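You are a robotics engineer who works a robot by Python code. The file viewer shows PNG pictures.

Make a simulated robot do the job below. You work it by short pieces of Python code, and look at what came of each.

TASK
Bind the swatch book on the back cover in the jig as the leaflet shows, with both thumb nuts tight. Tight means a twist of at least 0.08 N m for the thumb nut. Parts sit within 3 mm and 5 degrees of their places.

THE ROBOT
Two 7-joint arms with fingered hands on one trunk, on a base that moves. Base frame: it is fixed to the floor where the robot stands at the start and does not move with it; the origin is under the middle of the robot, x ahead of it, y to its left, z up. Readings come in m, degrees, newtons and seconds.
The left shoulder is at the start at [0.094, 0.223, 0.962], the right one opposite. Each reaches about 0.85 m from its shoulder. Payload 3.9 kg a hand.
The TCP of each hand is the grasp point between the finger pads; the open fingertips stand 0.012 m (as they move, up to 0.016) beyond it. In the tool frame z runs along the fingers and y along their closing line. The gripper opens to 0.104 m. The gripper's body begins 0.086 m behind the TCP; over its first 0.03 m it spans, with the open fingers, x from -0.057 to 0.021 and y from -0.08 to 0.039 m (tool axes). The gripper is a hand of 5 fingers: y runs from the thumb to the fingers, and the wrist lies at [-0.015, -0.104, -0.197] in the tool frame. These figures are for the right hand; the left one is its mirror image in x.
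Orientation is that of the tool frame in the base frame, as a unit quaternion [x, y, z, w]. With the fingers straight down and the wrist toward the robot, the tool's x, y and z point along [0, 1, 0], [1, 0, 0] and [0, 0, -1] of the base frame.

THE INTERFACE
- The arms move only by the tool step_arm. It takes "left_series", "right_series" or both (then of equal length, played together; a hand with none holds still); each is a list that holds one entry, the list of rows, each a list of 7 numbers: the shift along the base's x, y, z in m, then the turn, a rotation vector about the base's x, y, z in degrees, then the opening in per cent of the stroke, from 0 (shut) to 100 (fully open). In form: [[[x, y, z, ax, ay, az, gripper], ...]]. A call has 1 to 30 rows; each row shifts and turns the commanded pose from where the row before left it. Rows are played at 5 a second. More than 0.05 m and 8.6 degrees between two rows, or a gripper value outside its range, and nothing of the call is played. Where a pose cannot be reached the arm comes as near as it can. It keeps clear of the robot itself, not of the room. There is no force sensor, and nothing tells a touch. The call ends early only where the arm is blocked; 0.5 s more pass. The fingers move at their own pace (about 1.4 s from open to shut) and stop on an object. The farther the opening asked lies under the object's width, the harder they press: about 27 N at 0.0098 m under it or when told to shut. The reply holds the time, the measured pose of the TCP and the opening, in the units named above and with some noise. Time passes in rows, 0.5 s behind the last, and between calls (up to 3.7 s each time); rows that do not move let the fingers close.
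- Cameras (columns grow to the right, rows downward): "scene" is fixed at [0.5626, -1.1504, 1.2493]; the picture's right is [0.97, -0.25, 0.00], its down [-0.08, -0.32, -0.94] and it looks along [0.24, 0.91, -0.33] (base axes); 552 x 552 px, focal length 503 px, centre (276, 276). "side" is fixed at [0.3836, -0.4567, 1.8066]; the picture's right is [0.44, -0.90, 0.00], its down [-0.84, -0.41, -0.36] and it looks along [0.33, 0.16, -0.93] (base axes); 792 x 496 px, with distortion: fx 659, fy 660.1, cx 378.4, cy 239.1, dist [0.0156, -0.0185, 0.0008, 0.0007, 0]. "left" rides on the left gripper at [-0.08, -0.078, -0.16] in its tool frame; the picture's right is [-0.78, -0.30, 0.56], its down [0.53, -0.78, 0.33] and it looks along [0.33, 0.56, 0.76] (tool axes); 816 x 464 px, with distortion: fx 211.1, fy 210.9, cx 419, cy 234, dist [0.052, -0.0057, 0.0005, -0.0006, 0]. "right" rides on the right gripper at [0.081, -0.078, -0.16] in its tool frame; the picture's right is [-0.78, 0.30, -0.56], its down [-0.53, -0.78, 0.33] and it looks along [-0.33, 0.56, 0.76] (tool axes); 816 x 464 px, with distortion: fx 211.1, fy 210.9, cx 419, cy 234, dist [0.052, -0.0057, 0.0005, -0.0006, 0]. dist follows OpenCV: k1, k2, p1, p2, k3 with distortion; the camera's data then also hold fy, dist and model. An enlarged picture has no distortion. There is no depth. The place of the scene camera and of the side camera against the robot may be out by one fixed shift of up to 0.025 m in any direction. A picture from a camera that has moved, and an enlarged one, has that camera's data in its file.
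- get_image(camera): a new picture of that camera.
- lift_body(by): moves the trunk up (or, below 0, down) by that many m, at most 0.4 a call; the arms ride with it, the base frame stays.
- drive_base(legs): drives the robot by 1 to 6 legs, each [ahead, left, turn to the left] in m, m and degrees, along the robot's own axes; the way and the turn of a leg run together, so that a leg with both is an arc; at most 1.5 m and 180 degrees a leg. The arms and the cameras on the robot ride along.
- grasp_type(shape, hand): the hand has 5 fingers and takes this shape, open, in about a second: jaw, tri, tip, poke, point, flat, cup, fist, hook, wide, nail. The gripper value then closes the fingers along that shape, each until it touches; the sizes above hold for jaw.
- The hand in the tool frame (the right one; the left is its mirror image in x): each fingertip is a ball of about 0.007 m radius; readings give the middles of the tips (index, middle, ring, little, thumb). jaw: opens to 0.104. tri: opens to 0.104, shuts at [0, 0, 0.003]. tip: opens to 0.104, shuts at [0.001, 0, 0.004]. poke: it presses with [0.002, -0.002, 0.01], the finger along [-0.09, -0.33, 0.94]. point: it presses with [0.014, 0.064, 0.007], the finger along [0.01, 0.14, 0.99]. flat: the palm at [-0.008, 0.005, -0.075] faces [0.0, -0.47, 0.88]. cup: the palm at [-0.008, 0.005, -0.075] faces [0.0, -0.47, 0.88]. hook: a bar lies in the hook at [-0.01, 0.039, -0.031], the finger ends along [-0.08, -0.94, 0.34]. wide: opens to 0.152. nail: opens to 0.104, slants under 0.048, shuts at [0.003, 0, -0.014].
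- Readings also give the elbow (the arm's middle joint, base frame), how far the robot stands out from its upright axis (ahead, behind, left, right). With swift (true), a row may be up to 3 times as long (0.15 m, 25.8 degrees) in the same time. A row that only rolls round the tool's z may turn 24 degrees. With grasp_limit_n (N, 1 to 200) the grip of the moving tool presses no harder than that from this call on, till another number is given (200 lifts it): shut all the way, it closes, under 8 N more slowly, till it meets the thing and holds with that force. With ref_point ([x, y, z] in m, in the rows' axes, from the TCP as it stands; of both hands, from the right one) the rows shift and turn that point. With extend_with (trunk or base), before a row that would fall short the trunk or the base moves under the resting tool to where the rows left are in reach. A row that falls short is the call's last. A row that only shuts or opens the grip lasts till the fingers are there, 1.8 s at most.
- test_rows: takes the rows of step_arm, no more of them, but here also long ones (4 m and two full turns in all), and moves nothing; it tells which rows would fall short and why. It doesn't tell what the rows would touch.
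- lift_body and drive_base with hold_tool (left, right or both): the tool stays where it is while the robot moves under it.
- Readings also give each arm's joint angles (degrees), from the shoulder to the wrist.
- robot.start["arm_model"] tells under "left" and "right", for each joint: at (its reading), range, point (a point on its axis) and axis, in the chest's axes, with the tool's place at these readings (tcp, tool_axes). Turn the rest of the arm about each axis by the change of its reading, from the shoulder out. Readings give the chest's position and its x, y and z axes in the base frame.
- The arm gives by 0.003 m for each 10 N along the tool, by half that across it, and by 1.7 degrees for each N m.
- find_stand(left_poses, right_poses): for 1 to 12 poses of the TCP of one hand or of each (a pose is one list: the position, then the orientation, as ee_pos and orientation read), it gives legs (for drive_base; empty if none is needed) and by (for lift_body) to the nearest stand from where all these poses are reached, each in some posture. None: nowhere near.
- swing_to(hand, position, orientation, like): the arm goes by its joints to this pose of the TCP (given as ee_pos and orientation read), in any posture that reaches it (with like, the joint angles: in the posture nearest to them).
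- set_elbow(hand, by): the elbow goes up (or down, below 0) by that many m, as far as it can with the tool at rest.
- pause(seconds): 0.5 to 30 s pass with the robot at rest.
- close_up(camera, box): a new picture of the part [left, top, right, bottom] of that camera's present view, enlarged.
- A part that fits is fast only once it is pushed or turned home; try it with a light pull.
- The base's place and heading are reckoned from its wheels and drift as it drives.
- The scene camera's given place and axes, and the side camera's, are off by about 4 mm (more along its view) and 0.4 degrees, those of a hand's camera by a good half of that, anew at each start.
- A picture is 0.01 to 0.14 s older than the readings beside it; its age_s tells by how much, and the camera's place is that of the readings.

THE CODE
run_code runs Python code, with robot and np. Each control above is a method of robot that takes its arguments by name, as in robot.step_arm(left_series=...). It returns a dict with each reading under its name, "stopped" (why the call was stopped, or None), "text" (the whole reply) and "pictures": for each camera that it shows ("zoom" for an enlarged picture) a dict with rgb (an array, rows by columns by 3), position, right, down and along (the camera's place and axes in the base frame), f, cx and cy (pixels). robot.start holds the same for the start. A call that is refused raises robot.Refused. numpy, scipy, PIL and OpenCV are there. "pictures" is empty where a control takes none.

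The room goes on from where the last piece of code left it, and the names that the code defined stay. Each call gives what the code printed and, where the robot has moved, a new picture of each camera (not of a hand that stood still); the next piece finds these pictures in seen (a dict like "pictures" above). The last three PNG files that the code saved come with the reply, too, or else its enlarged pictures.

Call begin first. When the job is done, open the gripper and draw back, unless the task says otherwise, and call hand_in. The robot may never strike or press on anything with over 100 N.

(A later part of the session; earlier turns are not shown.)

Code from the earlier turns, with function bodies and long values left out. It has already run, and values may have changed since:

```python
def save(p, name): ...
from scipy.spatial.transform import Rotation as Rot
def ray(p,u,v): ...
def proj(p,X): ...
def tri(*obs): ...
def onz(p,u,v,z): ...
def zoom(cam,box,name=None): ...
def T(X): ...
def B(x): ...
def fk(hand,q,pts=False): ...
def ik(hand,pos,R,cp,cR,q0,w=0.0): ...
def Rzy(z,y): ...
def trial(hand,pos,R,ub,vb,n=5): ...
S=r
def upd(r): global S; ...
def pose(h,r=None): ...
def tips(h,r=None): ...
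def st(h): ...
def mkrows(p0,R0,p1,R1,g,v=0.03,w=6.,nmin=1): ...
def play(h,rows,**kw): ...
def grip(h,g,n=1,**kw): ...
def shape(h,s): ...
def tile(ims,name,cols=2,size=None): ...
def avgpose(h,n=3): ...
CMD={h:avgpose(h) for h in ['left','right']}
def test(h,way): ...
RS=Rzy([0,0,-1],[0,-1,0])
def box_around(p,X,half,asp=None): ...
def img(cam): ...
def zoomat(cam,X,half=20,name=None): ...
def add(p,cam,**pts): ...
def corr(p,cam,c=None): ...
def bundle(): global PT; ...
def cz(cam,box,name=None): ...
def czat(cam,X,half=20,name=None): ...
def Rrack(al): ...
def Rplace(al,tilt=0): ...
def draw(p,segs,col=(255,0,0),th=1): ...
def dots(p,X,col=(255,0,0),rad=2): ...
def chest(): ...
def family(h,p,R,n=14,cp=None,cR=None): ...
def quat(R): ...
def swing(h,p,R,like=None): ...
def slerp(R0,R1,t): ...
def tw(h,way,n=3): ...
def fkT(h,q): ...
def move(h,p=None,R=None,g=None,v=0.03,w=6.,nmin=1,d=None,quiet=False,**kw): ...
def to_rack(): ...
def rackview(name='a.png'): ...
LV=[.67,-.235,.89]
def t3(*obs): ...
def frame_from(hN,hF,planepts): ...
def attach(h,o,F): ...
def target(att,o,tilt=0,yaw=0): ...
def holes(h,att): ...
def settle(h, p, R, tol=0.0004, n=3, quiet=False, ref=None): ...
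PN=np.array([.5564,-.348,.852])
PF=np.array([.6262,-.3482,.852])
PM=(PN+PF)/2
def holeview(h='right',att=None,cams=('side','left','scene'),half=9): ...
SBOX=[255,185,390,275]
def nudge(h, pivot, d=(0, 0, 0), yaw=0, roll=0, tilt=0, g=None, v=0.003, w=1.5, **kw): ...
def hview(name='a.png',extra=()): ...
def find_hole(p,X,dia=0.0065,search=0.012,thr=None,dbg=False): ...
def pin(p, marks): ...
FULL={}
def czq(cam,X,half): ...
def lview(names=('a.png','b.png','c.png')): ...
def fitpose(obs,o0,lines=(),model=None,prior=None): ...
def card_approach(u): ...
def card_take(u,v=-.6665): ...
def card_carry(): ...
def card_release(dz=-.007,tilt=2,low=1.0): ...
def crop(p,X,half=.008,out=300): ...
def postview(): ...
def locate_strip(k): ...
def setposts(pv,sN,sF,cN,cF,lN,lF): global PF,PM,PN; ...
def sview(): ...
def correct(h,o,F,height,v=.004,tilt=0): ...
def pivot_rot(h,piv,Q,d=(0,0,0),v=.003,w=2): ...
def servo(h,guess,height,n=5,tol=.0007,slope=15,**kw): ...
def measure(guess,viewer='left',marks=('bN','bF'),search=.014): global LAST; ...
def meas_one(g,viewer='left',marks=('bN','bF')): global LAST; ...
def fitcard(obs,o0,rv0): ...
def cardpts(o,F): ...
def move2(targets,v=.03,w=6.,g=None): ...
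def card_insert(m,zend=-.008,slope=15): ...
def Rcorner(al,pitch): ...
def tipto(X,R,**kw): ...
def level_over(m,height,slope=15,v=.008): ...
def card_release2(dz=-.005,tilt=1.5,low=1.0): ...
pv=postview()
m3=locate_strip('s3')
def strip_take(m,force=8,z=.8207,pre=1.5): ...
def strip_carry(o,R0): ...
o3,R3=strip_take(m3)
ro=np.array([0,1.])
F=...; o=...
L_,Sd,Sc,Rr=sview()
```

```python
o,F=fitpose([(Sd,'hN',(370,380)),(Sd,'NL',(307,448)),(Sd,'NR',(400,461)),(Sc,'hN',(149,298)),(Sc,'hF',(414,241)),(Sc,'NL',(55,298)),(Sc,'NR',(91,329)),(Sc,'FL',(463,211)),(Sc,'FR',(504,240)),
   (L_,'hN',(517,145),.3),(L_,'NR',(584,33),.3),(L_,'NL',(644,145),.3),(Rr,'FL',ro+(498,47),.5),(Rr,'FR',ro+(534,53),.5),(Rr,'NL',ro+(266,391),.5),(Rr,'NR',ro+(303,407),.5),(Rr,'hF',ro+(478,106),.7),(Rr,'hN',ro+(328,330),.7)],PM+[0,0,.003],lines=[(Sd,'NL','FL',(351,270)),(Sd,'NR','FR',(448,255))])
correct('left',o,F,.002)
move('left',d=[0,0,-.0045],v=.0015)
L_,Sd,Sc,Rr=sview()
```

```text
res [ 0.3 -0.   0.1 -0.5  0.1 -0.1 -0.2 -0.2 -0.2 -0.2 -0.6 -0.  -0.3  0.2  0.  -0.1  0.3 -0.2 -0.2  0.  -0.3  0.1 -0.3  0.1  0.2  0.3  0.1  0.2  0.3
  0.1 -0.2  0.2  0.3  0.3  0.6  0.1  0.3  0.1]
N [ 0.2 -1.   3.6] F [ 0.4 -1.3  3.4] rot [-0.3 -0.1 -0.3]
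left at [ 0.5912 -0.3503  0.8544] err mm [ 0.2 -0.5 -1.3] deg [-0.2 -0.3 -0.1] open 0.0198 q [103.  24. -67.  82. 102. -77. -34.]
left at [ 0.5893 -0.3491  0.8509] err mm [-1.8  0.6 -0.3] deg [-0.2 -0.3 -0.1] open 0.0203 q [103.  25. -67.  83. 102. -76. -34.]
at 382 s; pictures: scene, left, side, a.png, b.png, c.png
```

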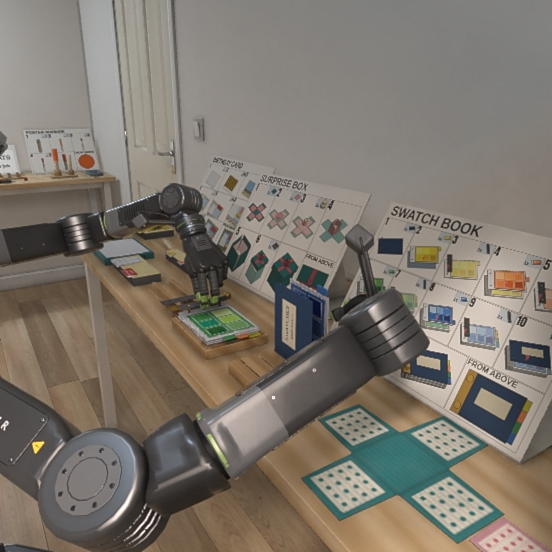

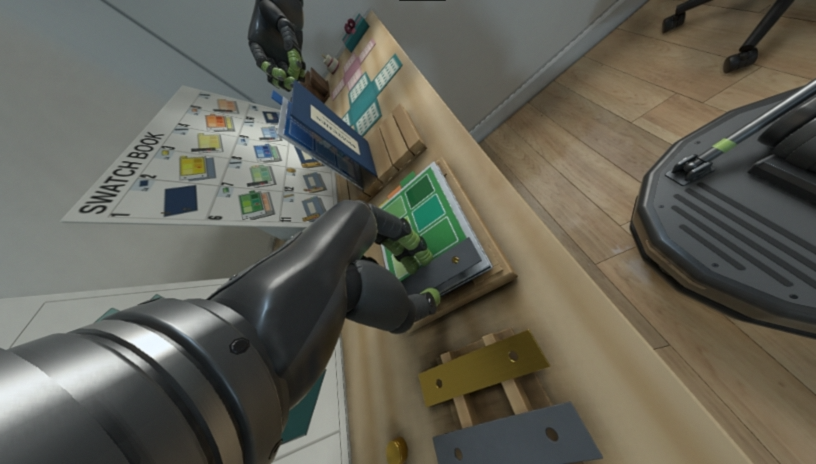

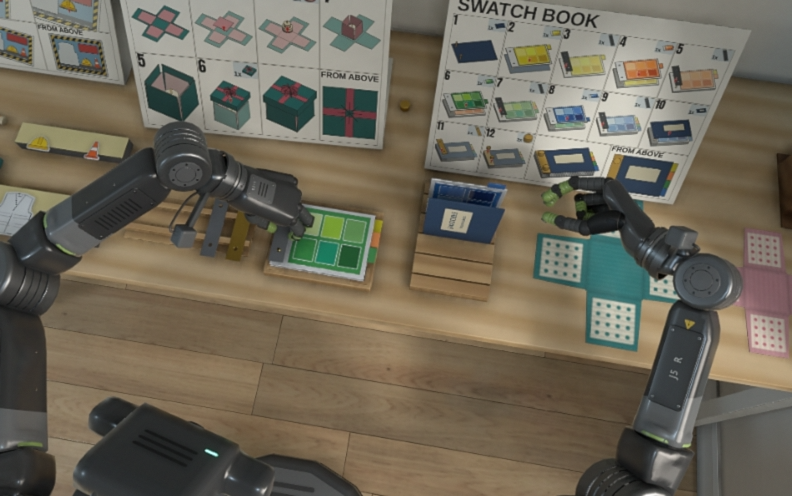

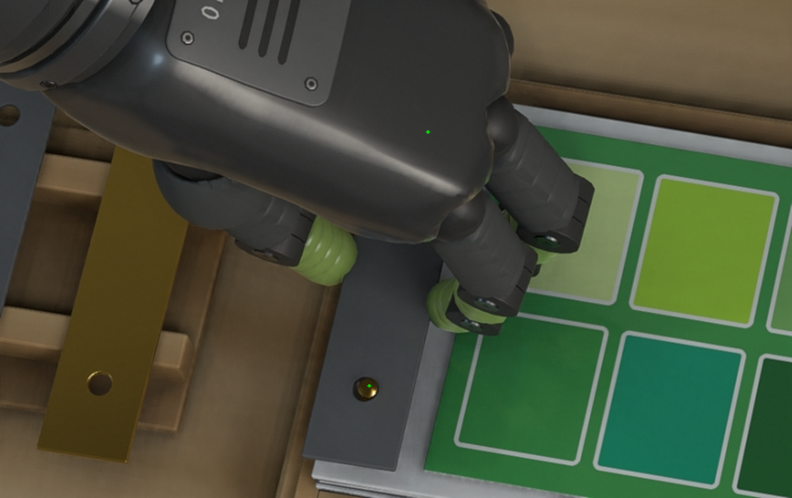

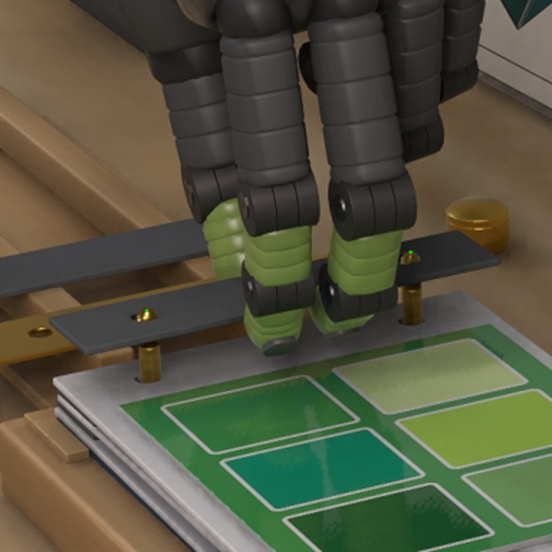

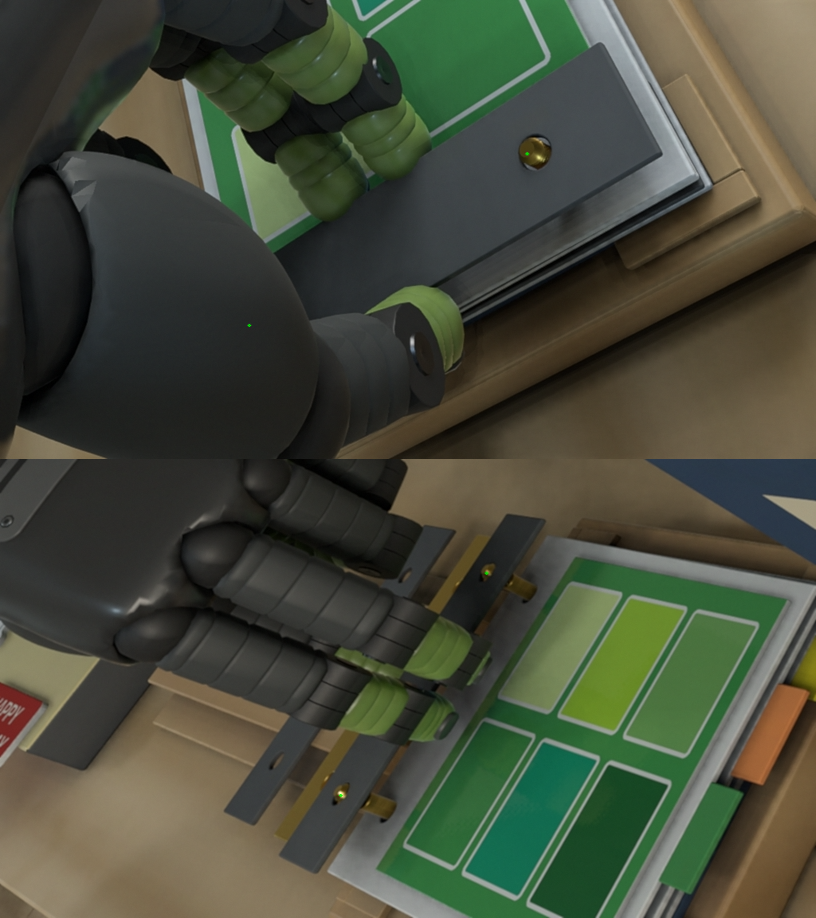

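```python
move('left',d=[0,0,-.0035],v=.002)
grip('left',29,2)
move('left',d=[0,0,.04],v=.01,quiet=True)
move('left',LV,RS,quiet=True)
pv=postview()
cz('scene',[165,285,270,370],'b.png')
AL2=40; Ra2=Rrack(AL2); Rb2=Rplace(AL2,10)
tw('right',[([.661,-.72,.96],Ra2),([.661,-.66,.935],Ra2),([.661,-.66,1.11],Ra2),([.58,-.50,1.11],Ra2),([.56,-.47,1.05],slerp(Ra2,Rb2,.5)),([.55,-.46,.95],Rb2),([.55,-.46,.865],Rb2)])
```

```text
left at [ 0.5902 -0.3508  0.8481] err mm [-0.8 -1.   0.4] deg [-0.  -0.2 -0.3] open 0.0204 q [103.  25. -68.  83. 103. -76. -34.]
every row is in reach
at 387 s; pictures: scene, left, side, a.png, b.png
```

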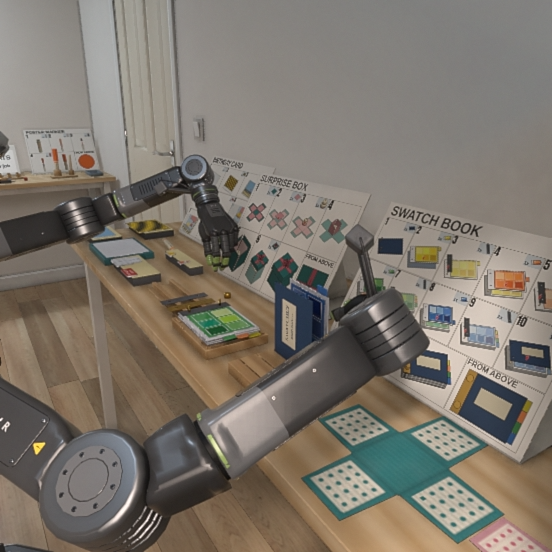

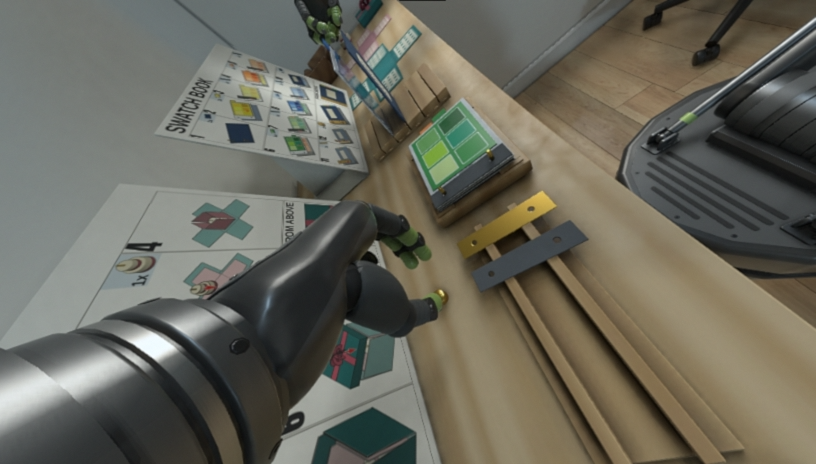

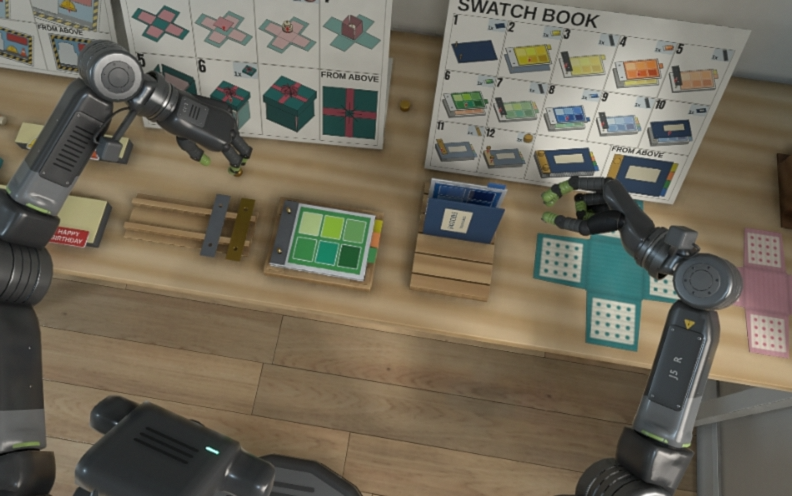

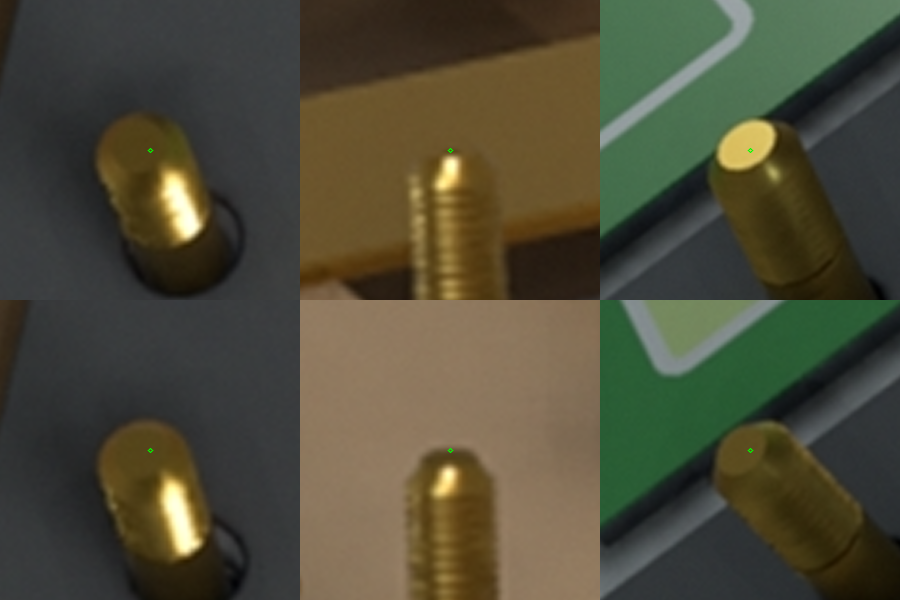

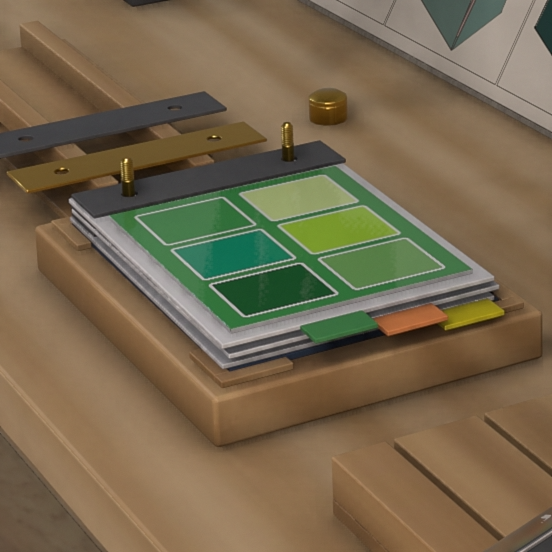

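```python
setposts(pv,(138,147),(140,153),(153,156),(151,153),(146,145),(141,150))
a=np.radians(AL2); AZ=np.array([0,np.cos(a),-np.sin(a)])
GB=np.array([.661,-.657,.937])
move('right',GB-AZ*.07+[.003,0,0],Ra2,g=12,quiet=True)
move('right',GB-AZ*.035+[.003,0,0],Ra2,v=.01)
print(tips('right'))
z1,z2=rackview('a.png')
save(czat('scene',[GB,GB+[0,0,.06],GB+[-.06,-.06,-.03],GB+[.06,.06,-.03]],6),'b.png')
```

```text
(array([ 0.5561, -0.3478,  0.851 ]), [0.0005, 0.0004, 0.0004]) (array([ 0.6259, -0.348 ,  0.8514]), [0.0005, 0.0003, 0.0005])
right at [ 0.6659 -0.6844  0.9582] err mm [ 1.9 -0.6 -1.3] deg [0.  0.4 0.2] open 0.0133 q [  93.   59.  -43.   73.  -74.   72. -152.]
[[ 0.679  -0.6754  0.9624]
 [ 0.6798 -0.687   0.9483]
 [ 0.6594 -0.7425  0.9741]
 [ 0.657  -0.7549  0.9701]
 [ 0.6523 -0.6824  0.957 ]]
at 390 s; pictures: scene, right, side, a.png, b.png
```

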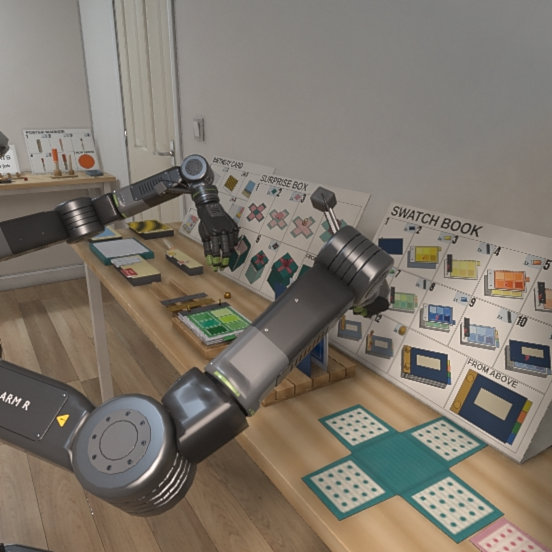

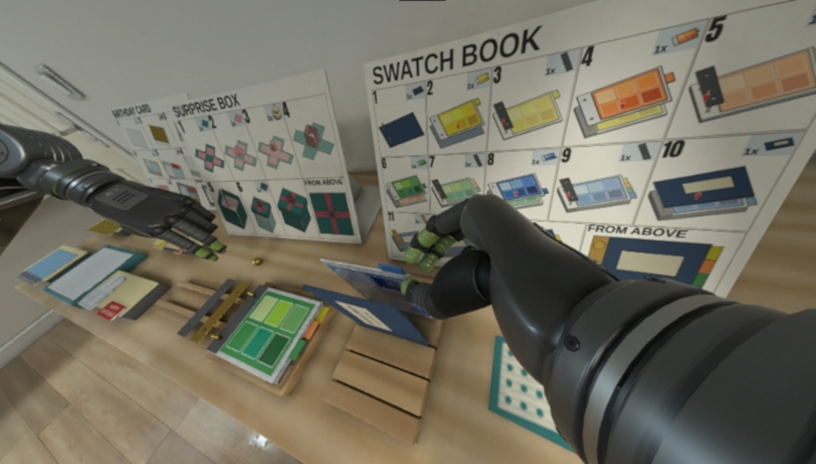

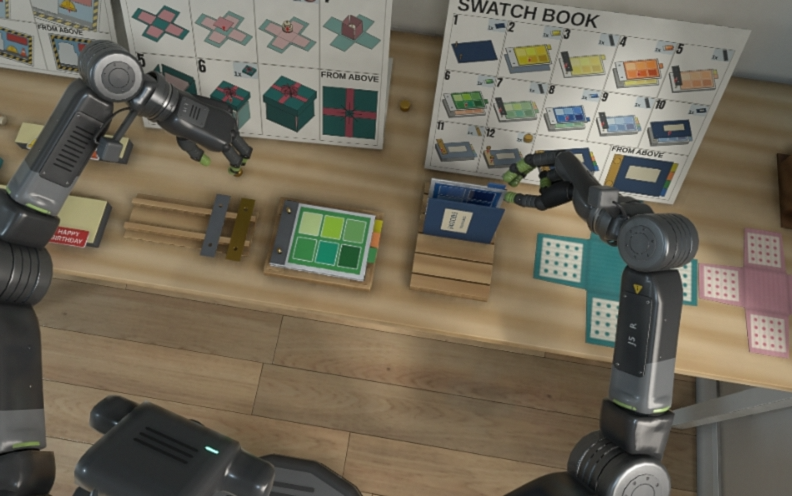

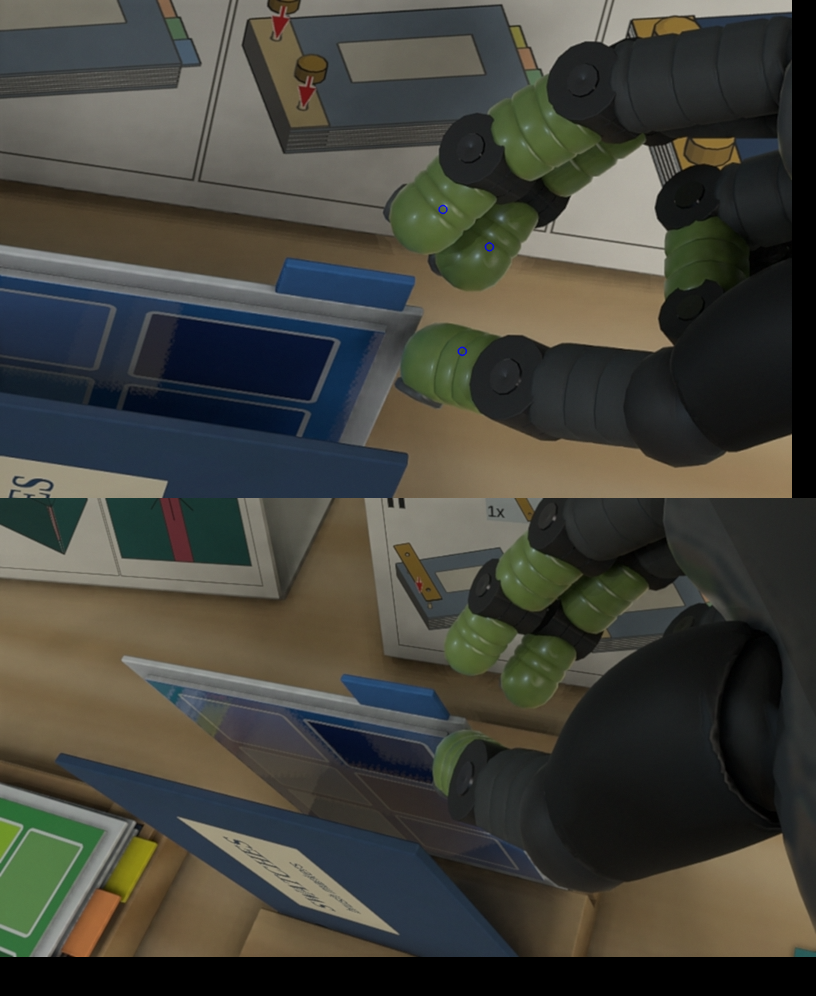

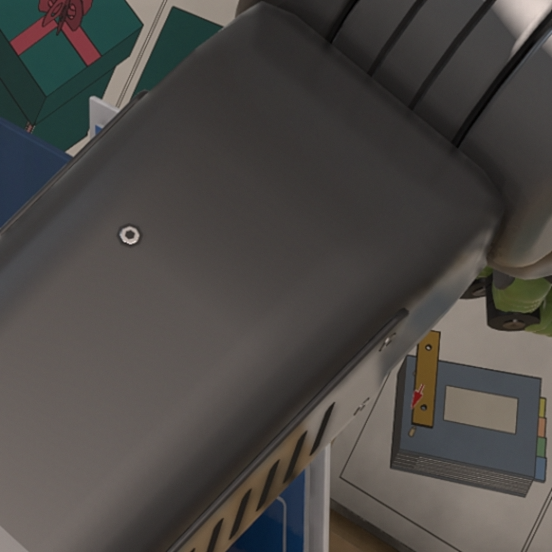

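```python
move('right',GB+[.001,-.002,.001],Ra2,v=.006)
print(tips('right'))
z1,z2=rackview('a.png')
```

```text
right at [ 0.6634 -0.6573  0.9351] err mm [ 1.4  1.7 -2.9] deg [0.  0.4 0.2] open 0.0133 q [  90.   60.  -46.   79.  -74.   66. -150.]
[[ 0.6765 -0.6483  0.9393]
 [ 0.6773 -0.6599  0.9252]
 [ 0.6569 -0.7154  0.951 ]
 [ 0.6545 -0.7278  0.947 ]
 [ 0.6498 -0.6553  0.9339]]
at 391 s; pictures: scene, right, side, a.png
```

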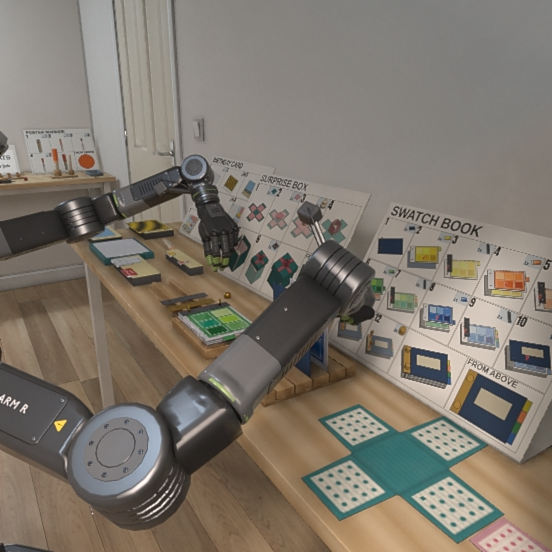

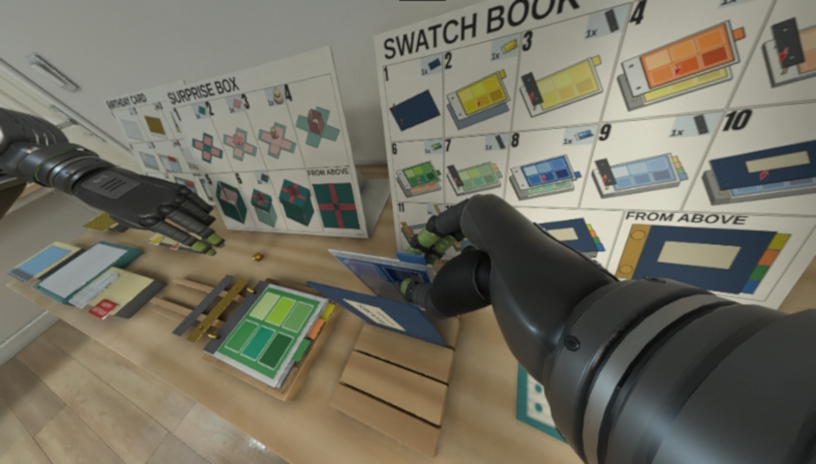

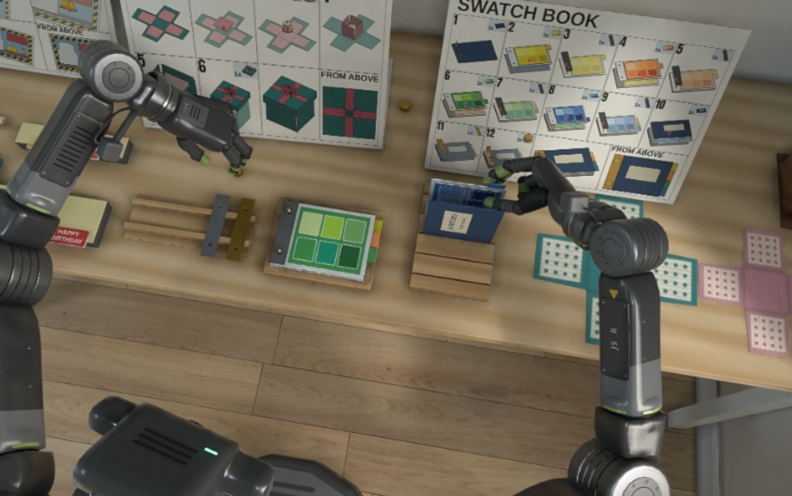

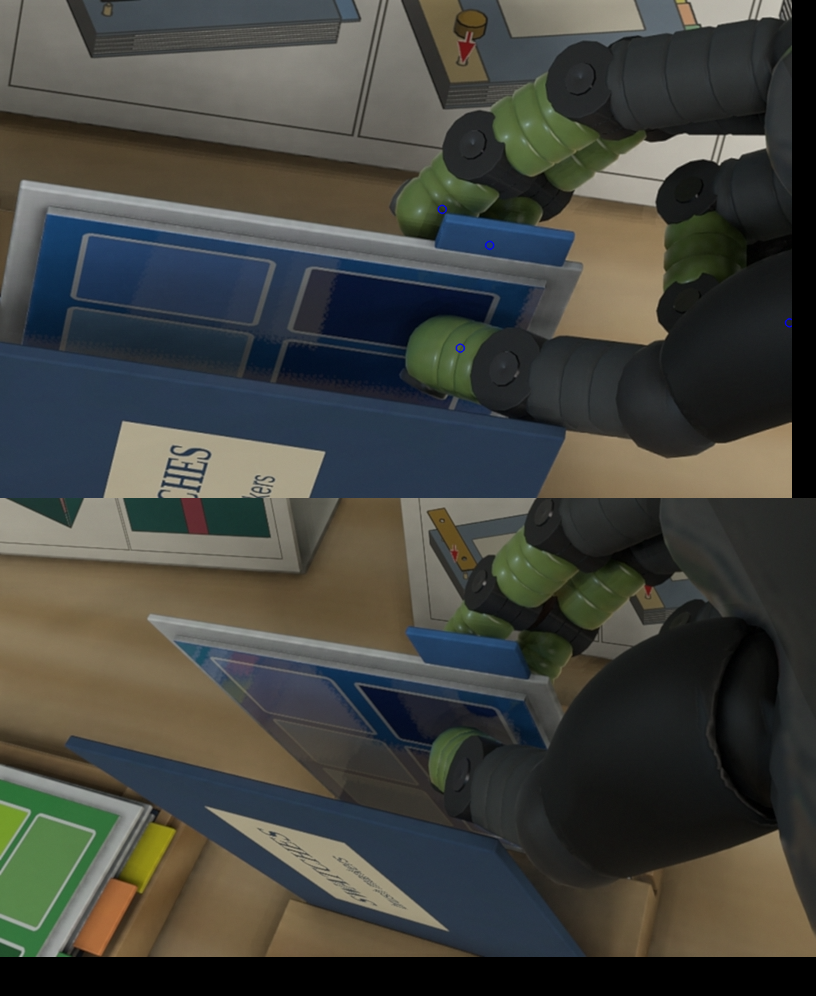

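```python
move('right',d=[-.0015,0,0],v=.004)
r=grip('right',0,3,grasp_limit_n=10); print(r['right_opening'],r['right_fingertips'])
move('right',d=[0,0,.03],v=.005)
print(S['right_fingertips'])
z1,z2=rackview('a.png')
```

```text
right at [ 0.6625 -0.6579  0.9354] err mm [ 2.   1.1 -2.6] deg [0.  0.4 0.2] open 0.0133 q [  90.   60.  -46.   79.  -74.   66. -149.]
0.0018 [[0.0091, 0.0075, 0.0033], [-0.0089, 0.0071, 0.0029], [-0.0256, -0.0072, -0.0607], [-0.0364, -0.0084, -0.0656], [-0.0004, -0.007, 0.0028]]
right at [ 0.6619 -0.658   0.9653] err mm [ 1.4  1.  -2.7] deg [0.  0.4 0.2] open 0.0015 q [  94.   59.  -45.   77.  -75.   70. -148.]
[[0.0077, 0.0074, 0.0046], [-0.0089, 0.0071, 0.0029], [-0.0253, -0.0038, -0.0664], [-0.0377, -0.0064, -0.0709], [-0.0004, -0.007, 0.0028]]
at 395 s; pictures: scene, right, side, a.png
```

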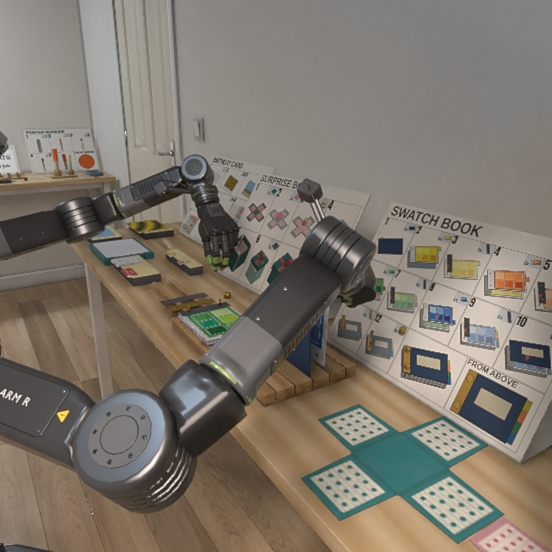

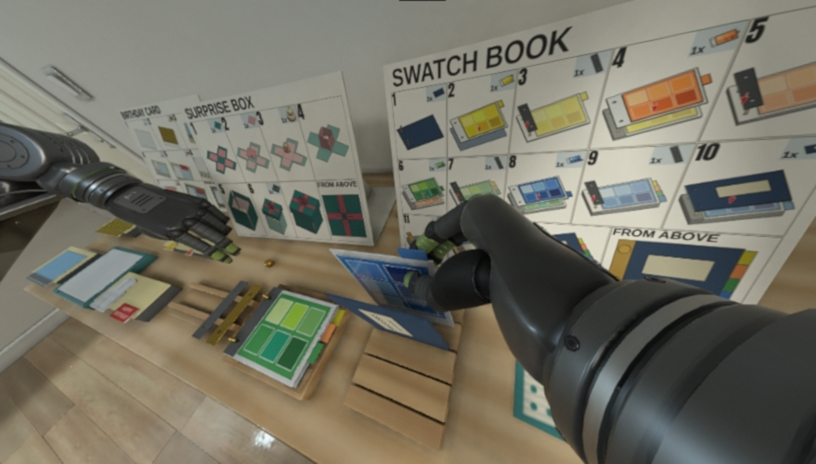

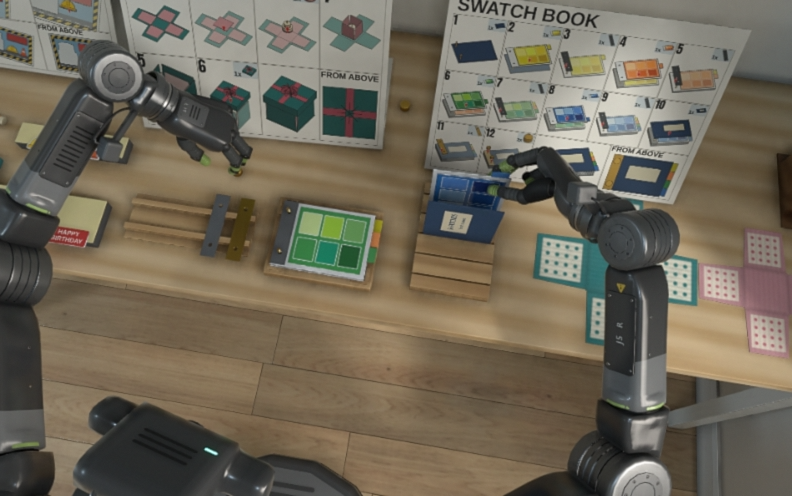

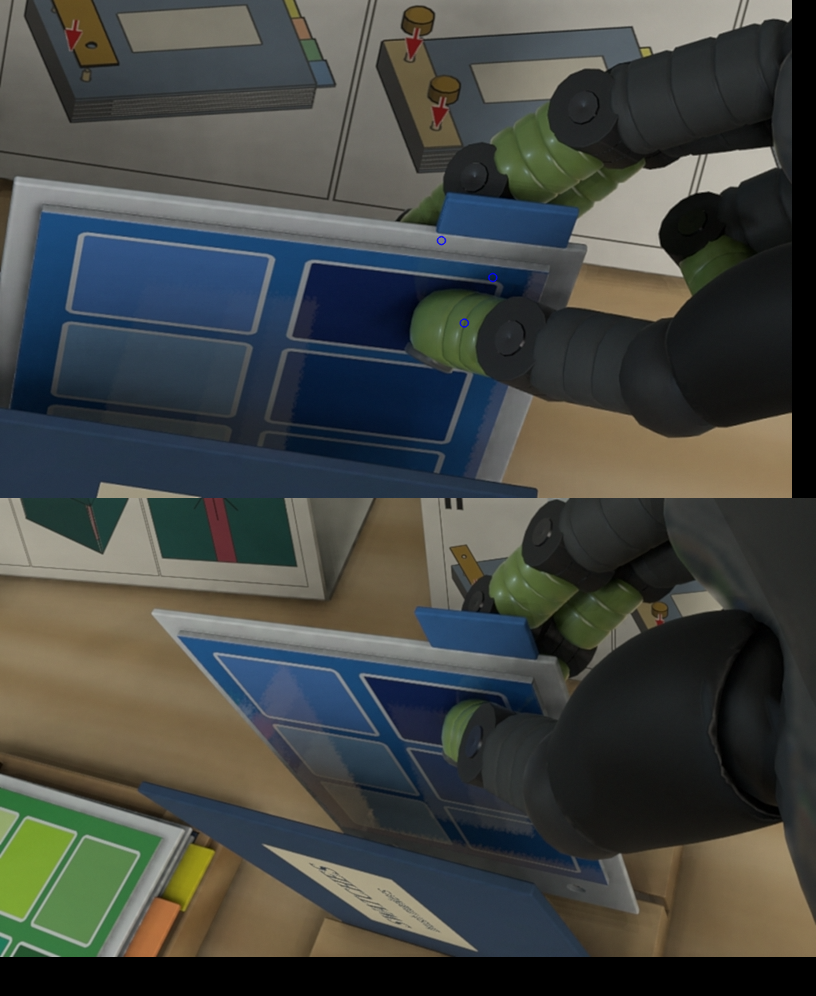

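```python
Fr=np.array([[0,0,-1],[1,0,0],[0,-1,0.]])
p0=np.array([.661,-.659,.9365]); ATT2=(Ra2.T@(np.array([.661,-.620,.818])-p0),Ra2.T@Fr)
print(target(ATT2,PM+[0,0,.025],15)[0], target(ATT2,PM+[0,0,.025],15)[1], Rplace(40,15))
move('right',[.661,-.659,1.11],v=.02,quiet=True)
print(S['right_fingertips'])
move('right',[.58,-.50,1.11],Ra2,v=.025,quiet=True)
move('right',[.56,-.47,1.05],slerp(Ra2,Rb2,.5),v=.025,w=5,quiet=True)
move('right',[.55,-.46,.97],Rb2,v=.025,w=5)
print(S['right_fingertips'])
save(cz('side',SBOX),'a.png') if False else None
z=cz('scene',[140,220,330,390],'b.png')
```

```text
[ 0.552  -0.4624  0.9069] [[ 0.6428  0.      0.766 ]
 [-0.7399 -0.2588  0.6209]
 [ 0.1983 -0.9659 -0.1664]] [[ 0.6428  0.      0.766 ]
 [-0.7399 -0.2588  0.6209]
 [ 0.1983 -0.9659 -0.1664]]
[[0.0077, 0.0074, 0.0046], [-0.0089, 0.0071, 0.0029], [-0.0253, -0.0038, -0.0664], [-0.0377, -0.0064, -0.0709], [-0.0004, -0.007, 0.0028]]
right at [ 0.5513 -0.4604  0.9677] err mm [ 1.3 -0.4 -2.3] deg [ 0.2 -0.   0.3] open 0.0003 q [ 104.   50.  -56.  130. -105.   82.   34.]
[[0.0077, 0.0074, 0.0046], [-0.0086, 0.0063, 0.0029], [-0.0253, -0.0038, -0.0664], [-0.0377, -0.0064, -0.0709], [-0.0004, -0.0086, 0.0025]]
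at 406 s; pictures: scene, right, side, b.png
```

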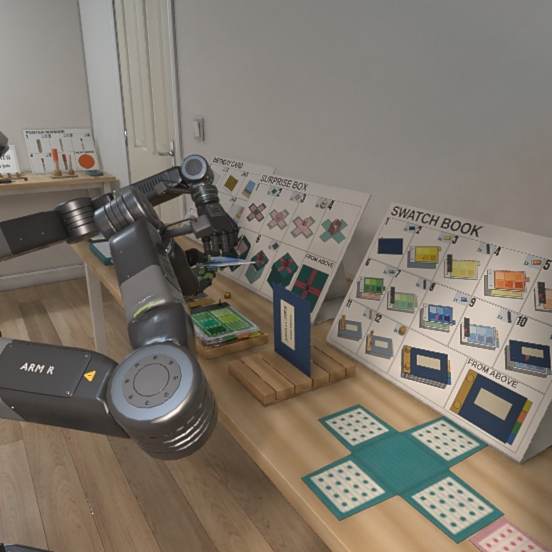

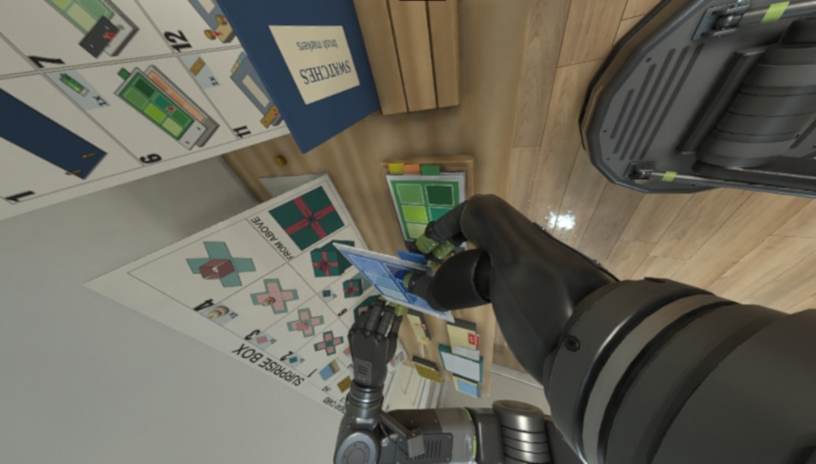

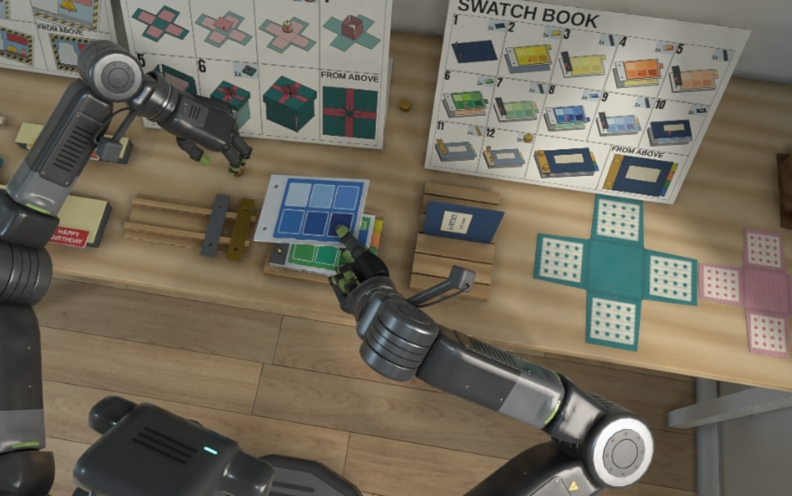

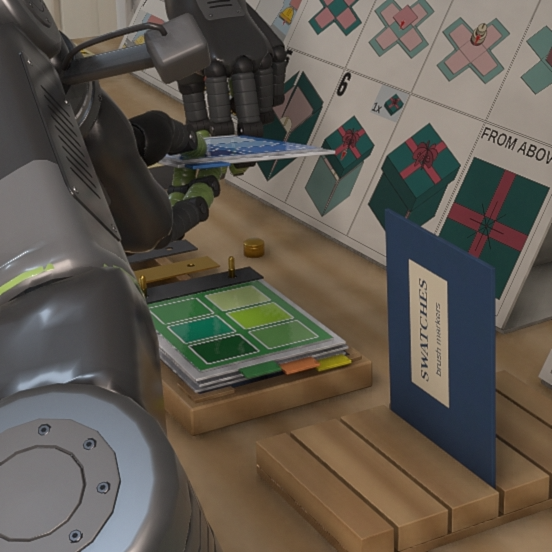

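```python
p,R=target(ATT2,PM+[0,0,.035],12)
move('right',p,R,v=.012); print(S['right_fingertips'])
FULL.clear()
m=measure((PN+[0,0,.030],PF+[0,0,.030]),search=.014)
save(LAST[0],'b.png');save(LAST[1],'c.png')
```

```text
right at [ 0.5537 -0.4619  0.9091] err mm [ 1.6  2.  -1.8] deg [0.2 0.  0.1] open 0.0003 q [  97.   53.  -60.  133. -114.   78.   33.]
[[0.0077, 0.0074, 0.0046], [-0.0086, 0.0063, 0.0029], [-0.0253, -0.0038, -0.0664], [-0.0377, -0.0064, -0.0709], [-0.0004, -0.0086, 0.0025]]
  N [-3.5  0.5 34.1] F [-3.6 -0.1 27.5] len 69.9 res [0.0002, 0.0005]
at 407 s; pictures: scene, right, side, b.png, c.png
```

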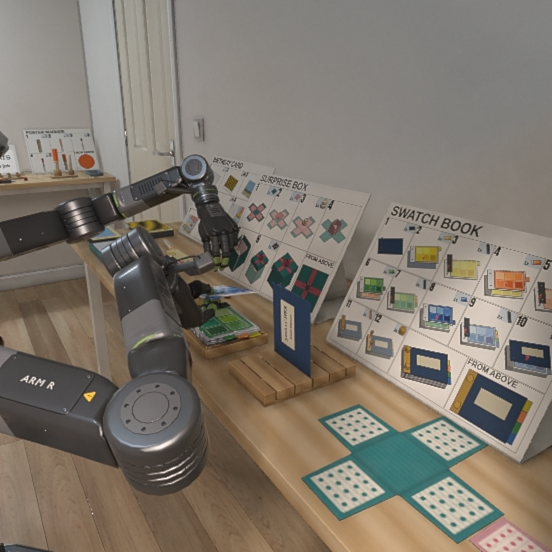

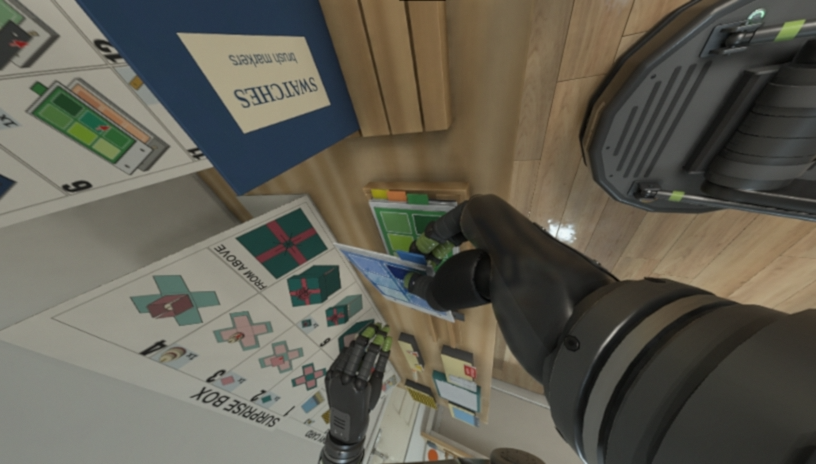

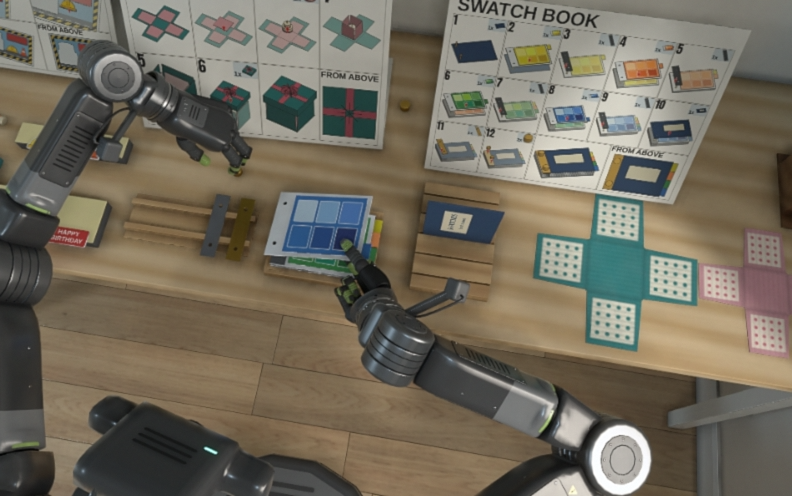

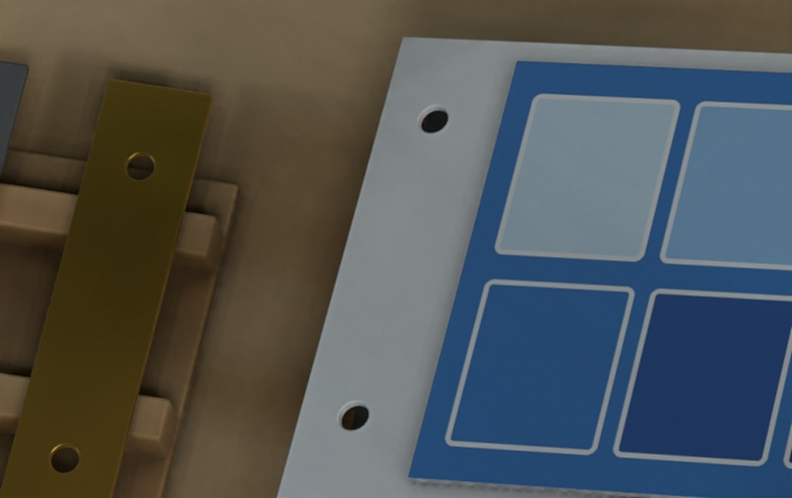

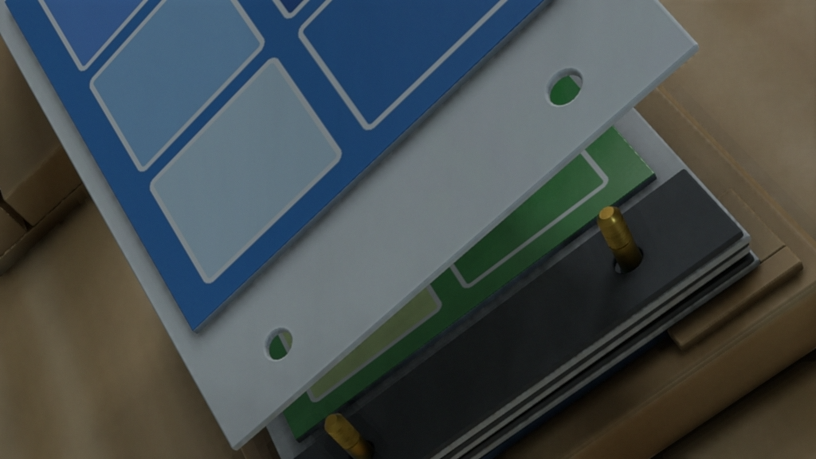

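```python
g=servo('right',m,.012,n=4,tol=.001,slope=15)
print(g)
if g:
    g=servo('right',g,.0045,n=6,tol=.0007,slope=15)
    print(g,S['right_fingertips'])
hview()
czat('right',[PN,PF,PM+[0,-.15,0]],15,'c.png')
```

```text
N [-3.5  0.4 34.2] F [-3.7 -0.1 27.6] len 69.9 res [0.0002, 0.0005]
     slope 13.3
  N [-0.4 -0.4 12. ] F [-0.4 -0.5 11.3] len 69.8 res [0.0001, 0.0003]
     slope 11.8
[array([ 0.5557, -0.3482,  0.863 ]), array([ 0.6255, -0.3486,  0.8628])]
  N [-0.5 -0.4 11.9] F [-0.4 -0.5 11.3] len 69.8 res [0.0002, 0.0004]
     slope 11.8
  N [-1.   0.9  5.5] F [-0.8  1.3  4.4] len 69.9 res [0.0003, 0.0001]
     slope 14.8
  N [-2.1  0.7  5.2] F [-2.2  2.   4.8] len 69.7 res [0.0001, 0.0002]
     slope 14.8
  N [ 0.2 -0.2  4.3] F [ 0.2 -0.4  3.8] len 69.7 res [0.0002, 0.0004]
     slope 14.8
[array([ 0.5563, -0.3481,  0.8553]), array([ 0.6261, -0.3484,  0.8552])] [[0.0087, 0.0062, 0.0039], [-0.0094, 0.0067, 0.0033], [-0.0253, -0.0038, -0.0664], [-0.0377, -0.0064, -0.0709], [-0.0004, -0.0086, 0.0025]]
at 410 s; pictures: scene, right, side, a.png, b.png, c.png
```

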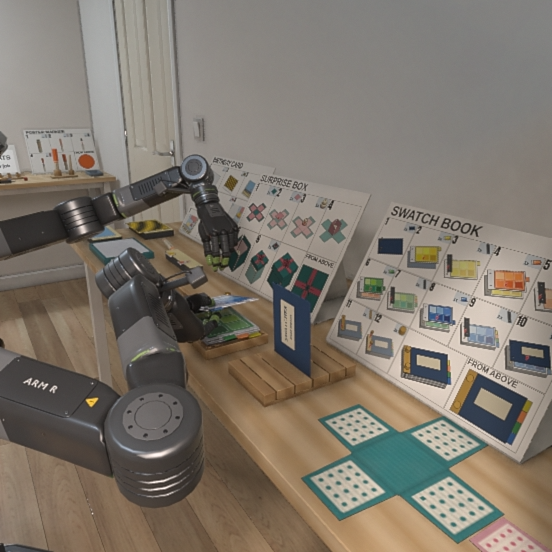

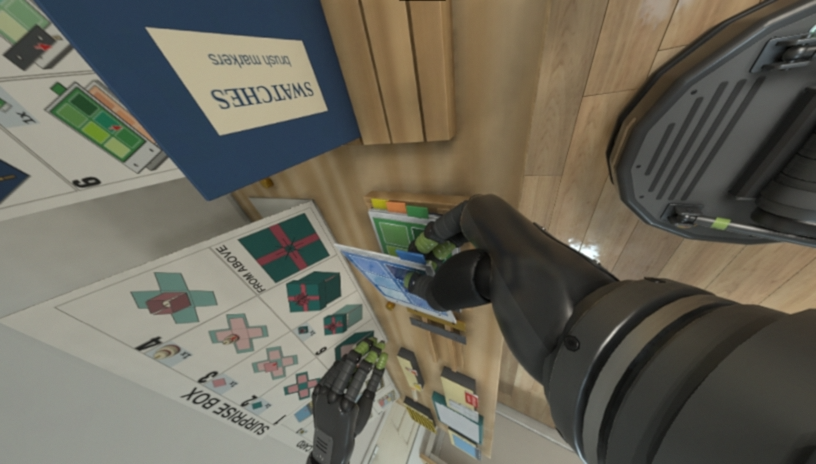

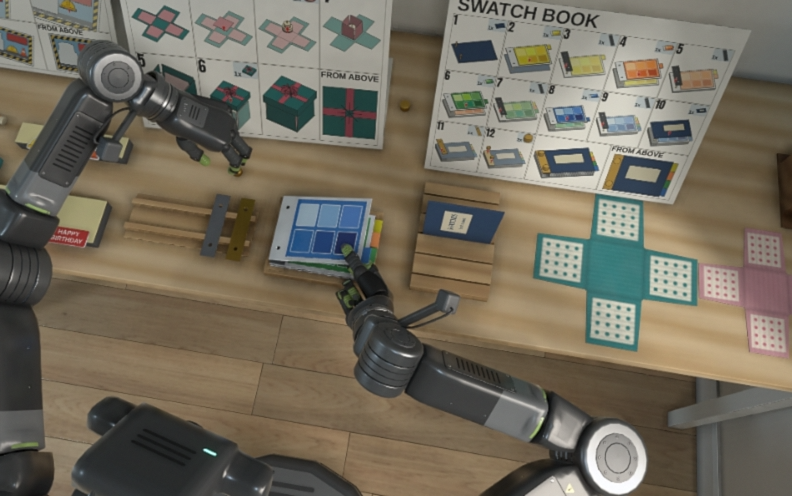

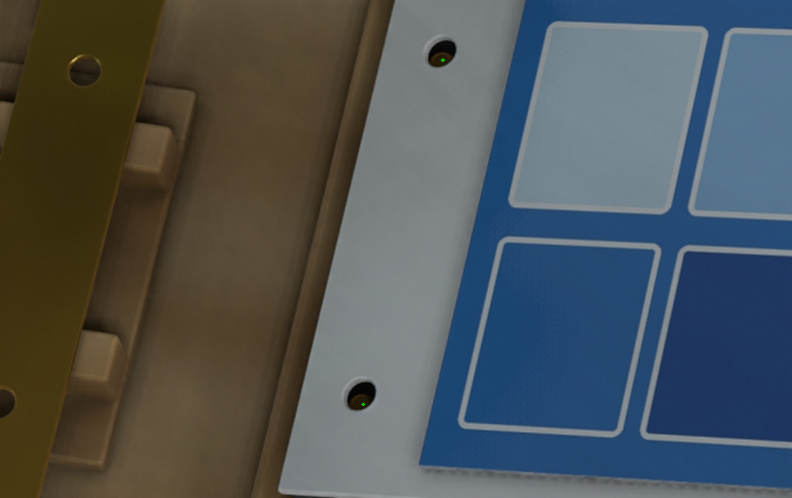

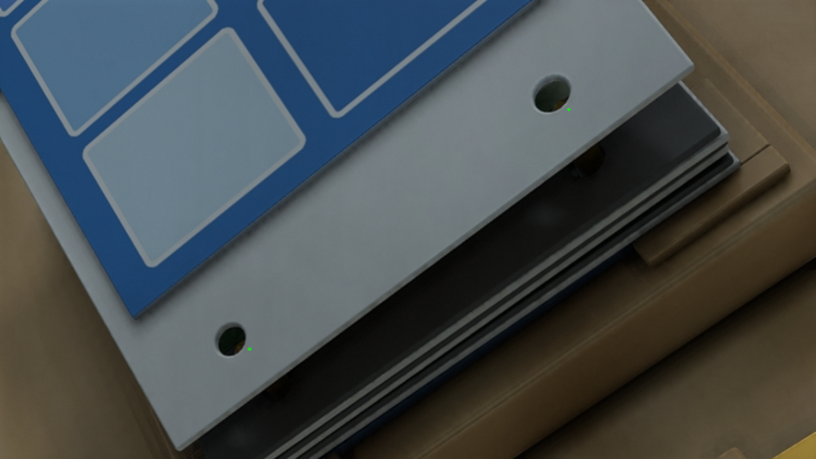

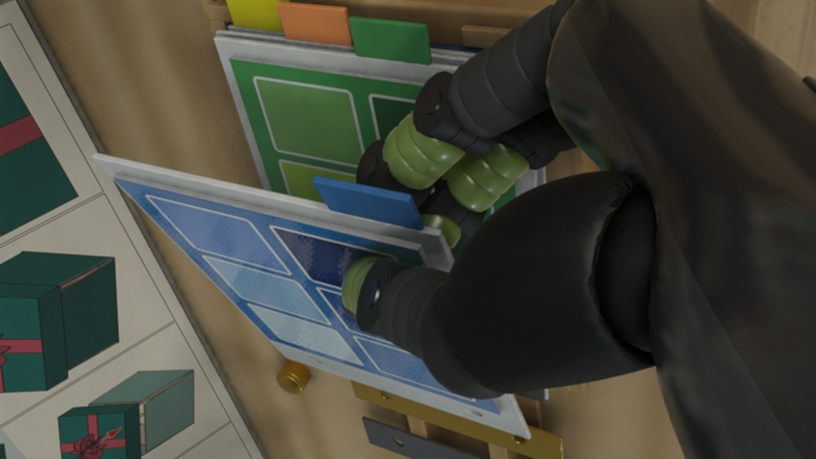

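```python
move('right',d=[0,0,-.007],v=.003)
hview()
czat('right',[PN,PF,PM+[0,-.15,0]],15,'c.png'); print(S['right_fingertips'])
```

```text
right at [ 0.5573 -0.463   0.8777] err mm [ 2.4  0.8 -2.5] deg [0.4 0.1 0.2] open 0.0 q [  92.   53.  -65.  136. -127.   76.   35.]
[[0.0087, 0.0062, 0.0039], [-0.0094, 0.0067, 0.0033], [-0.0253, -0.0038, -0.0664], [-0.0377, -0.0064, -0.0709], [-0.0004, -0.0086, 0.0025]]
at 411 s; pictures: scene, right, side, a.png, b.png, c.png
```

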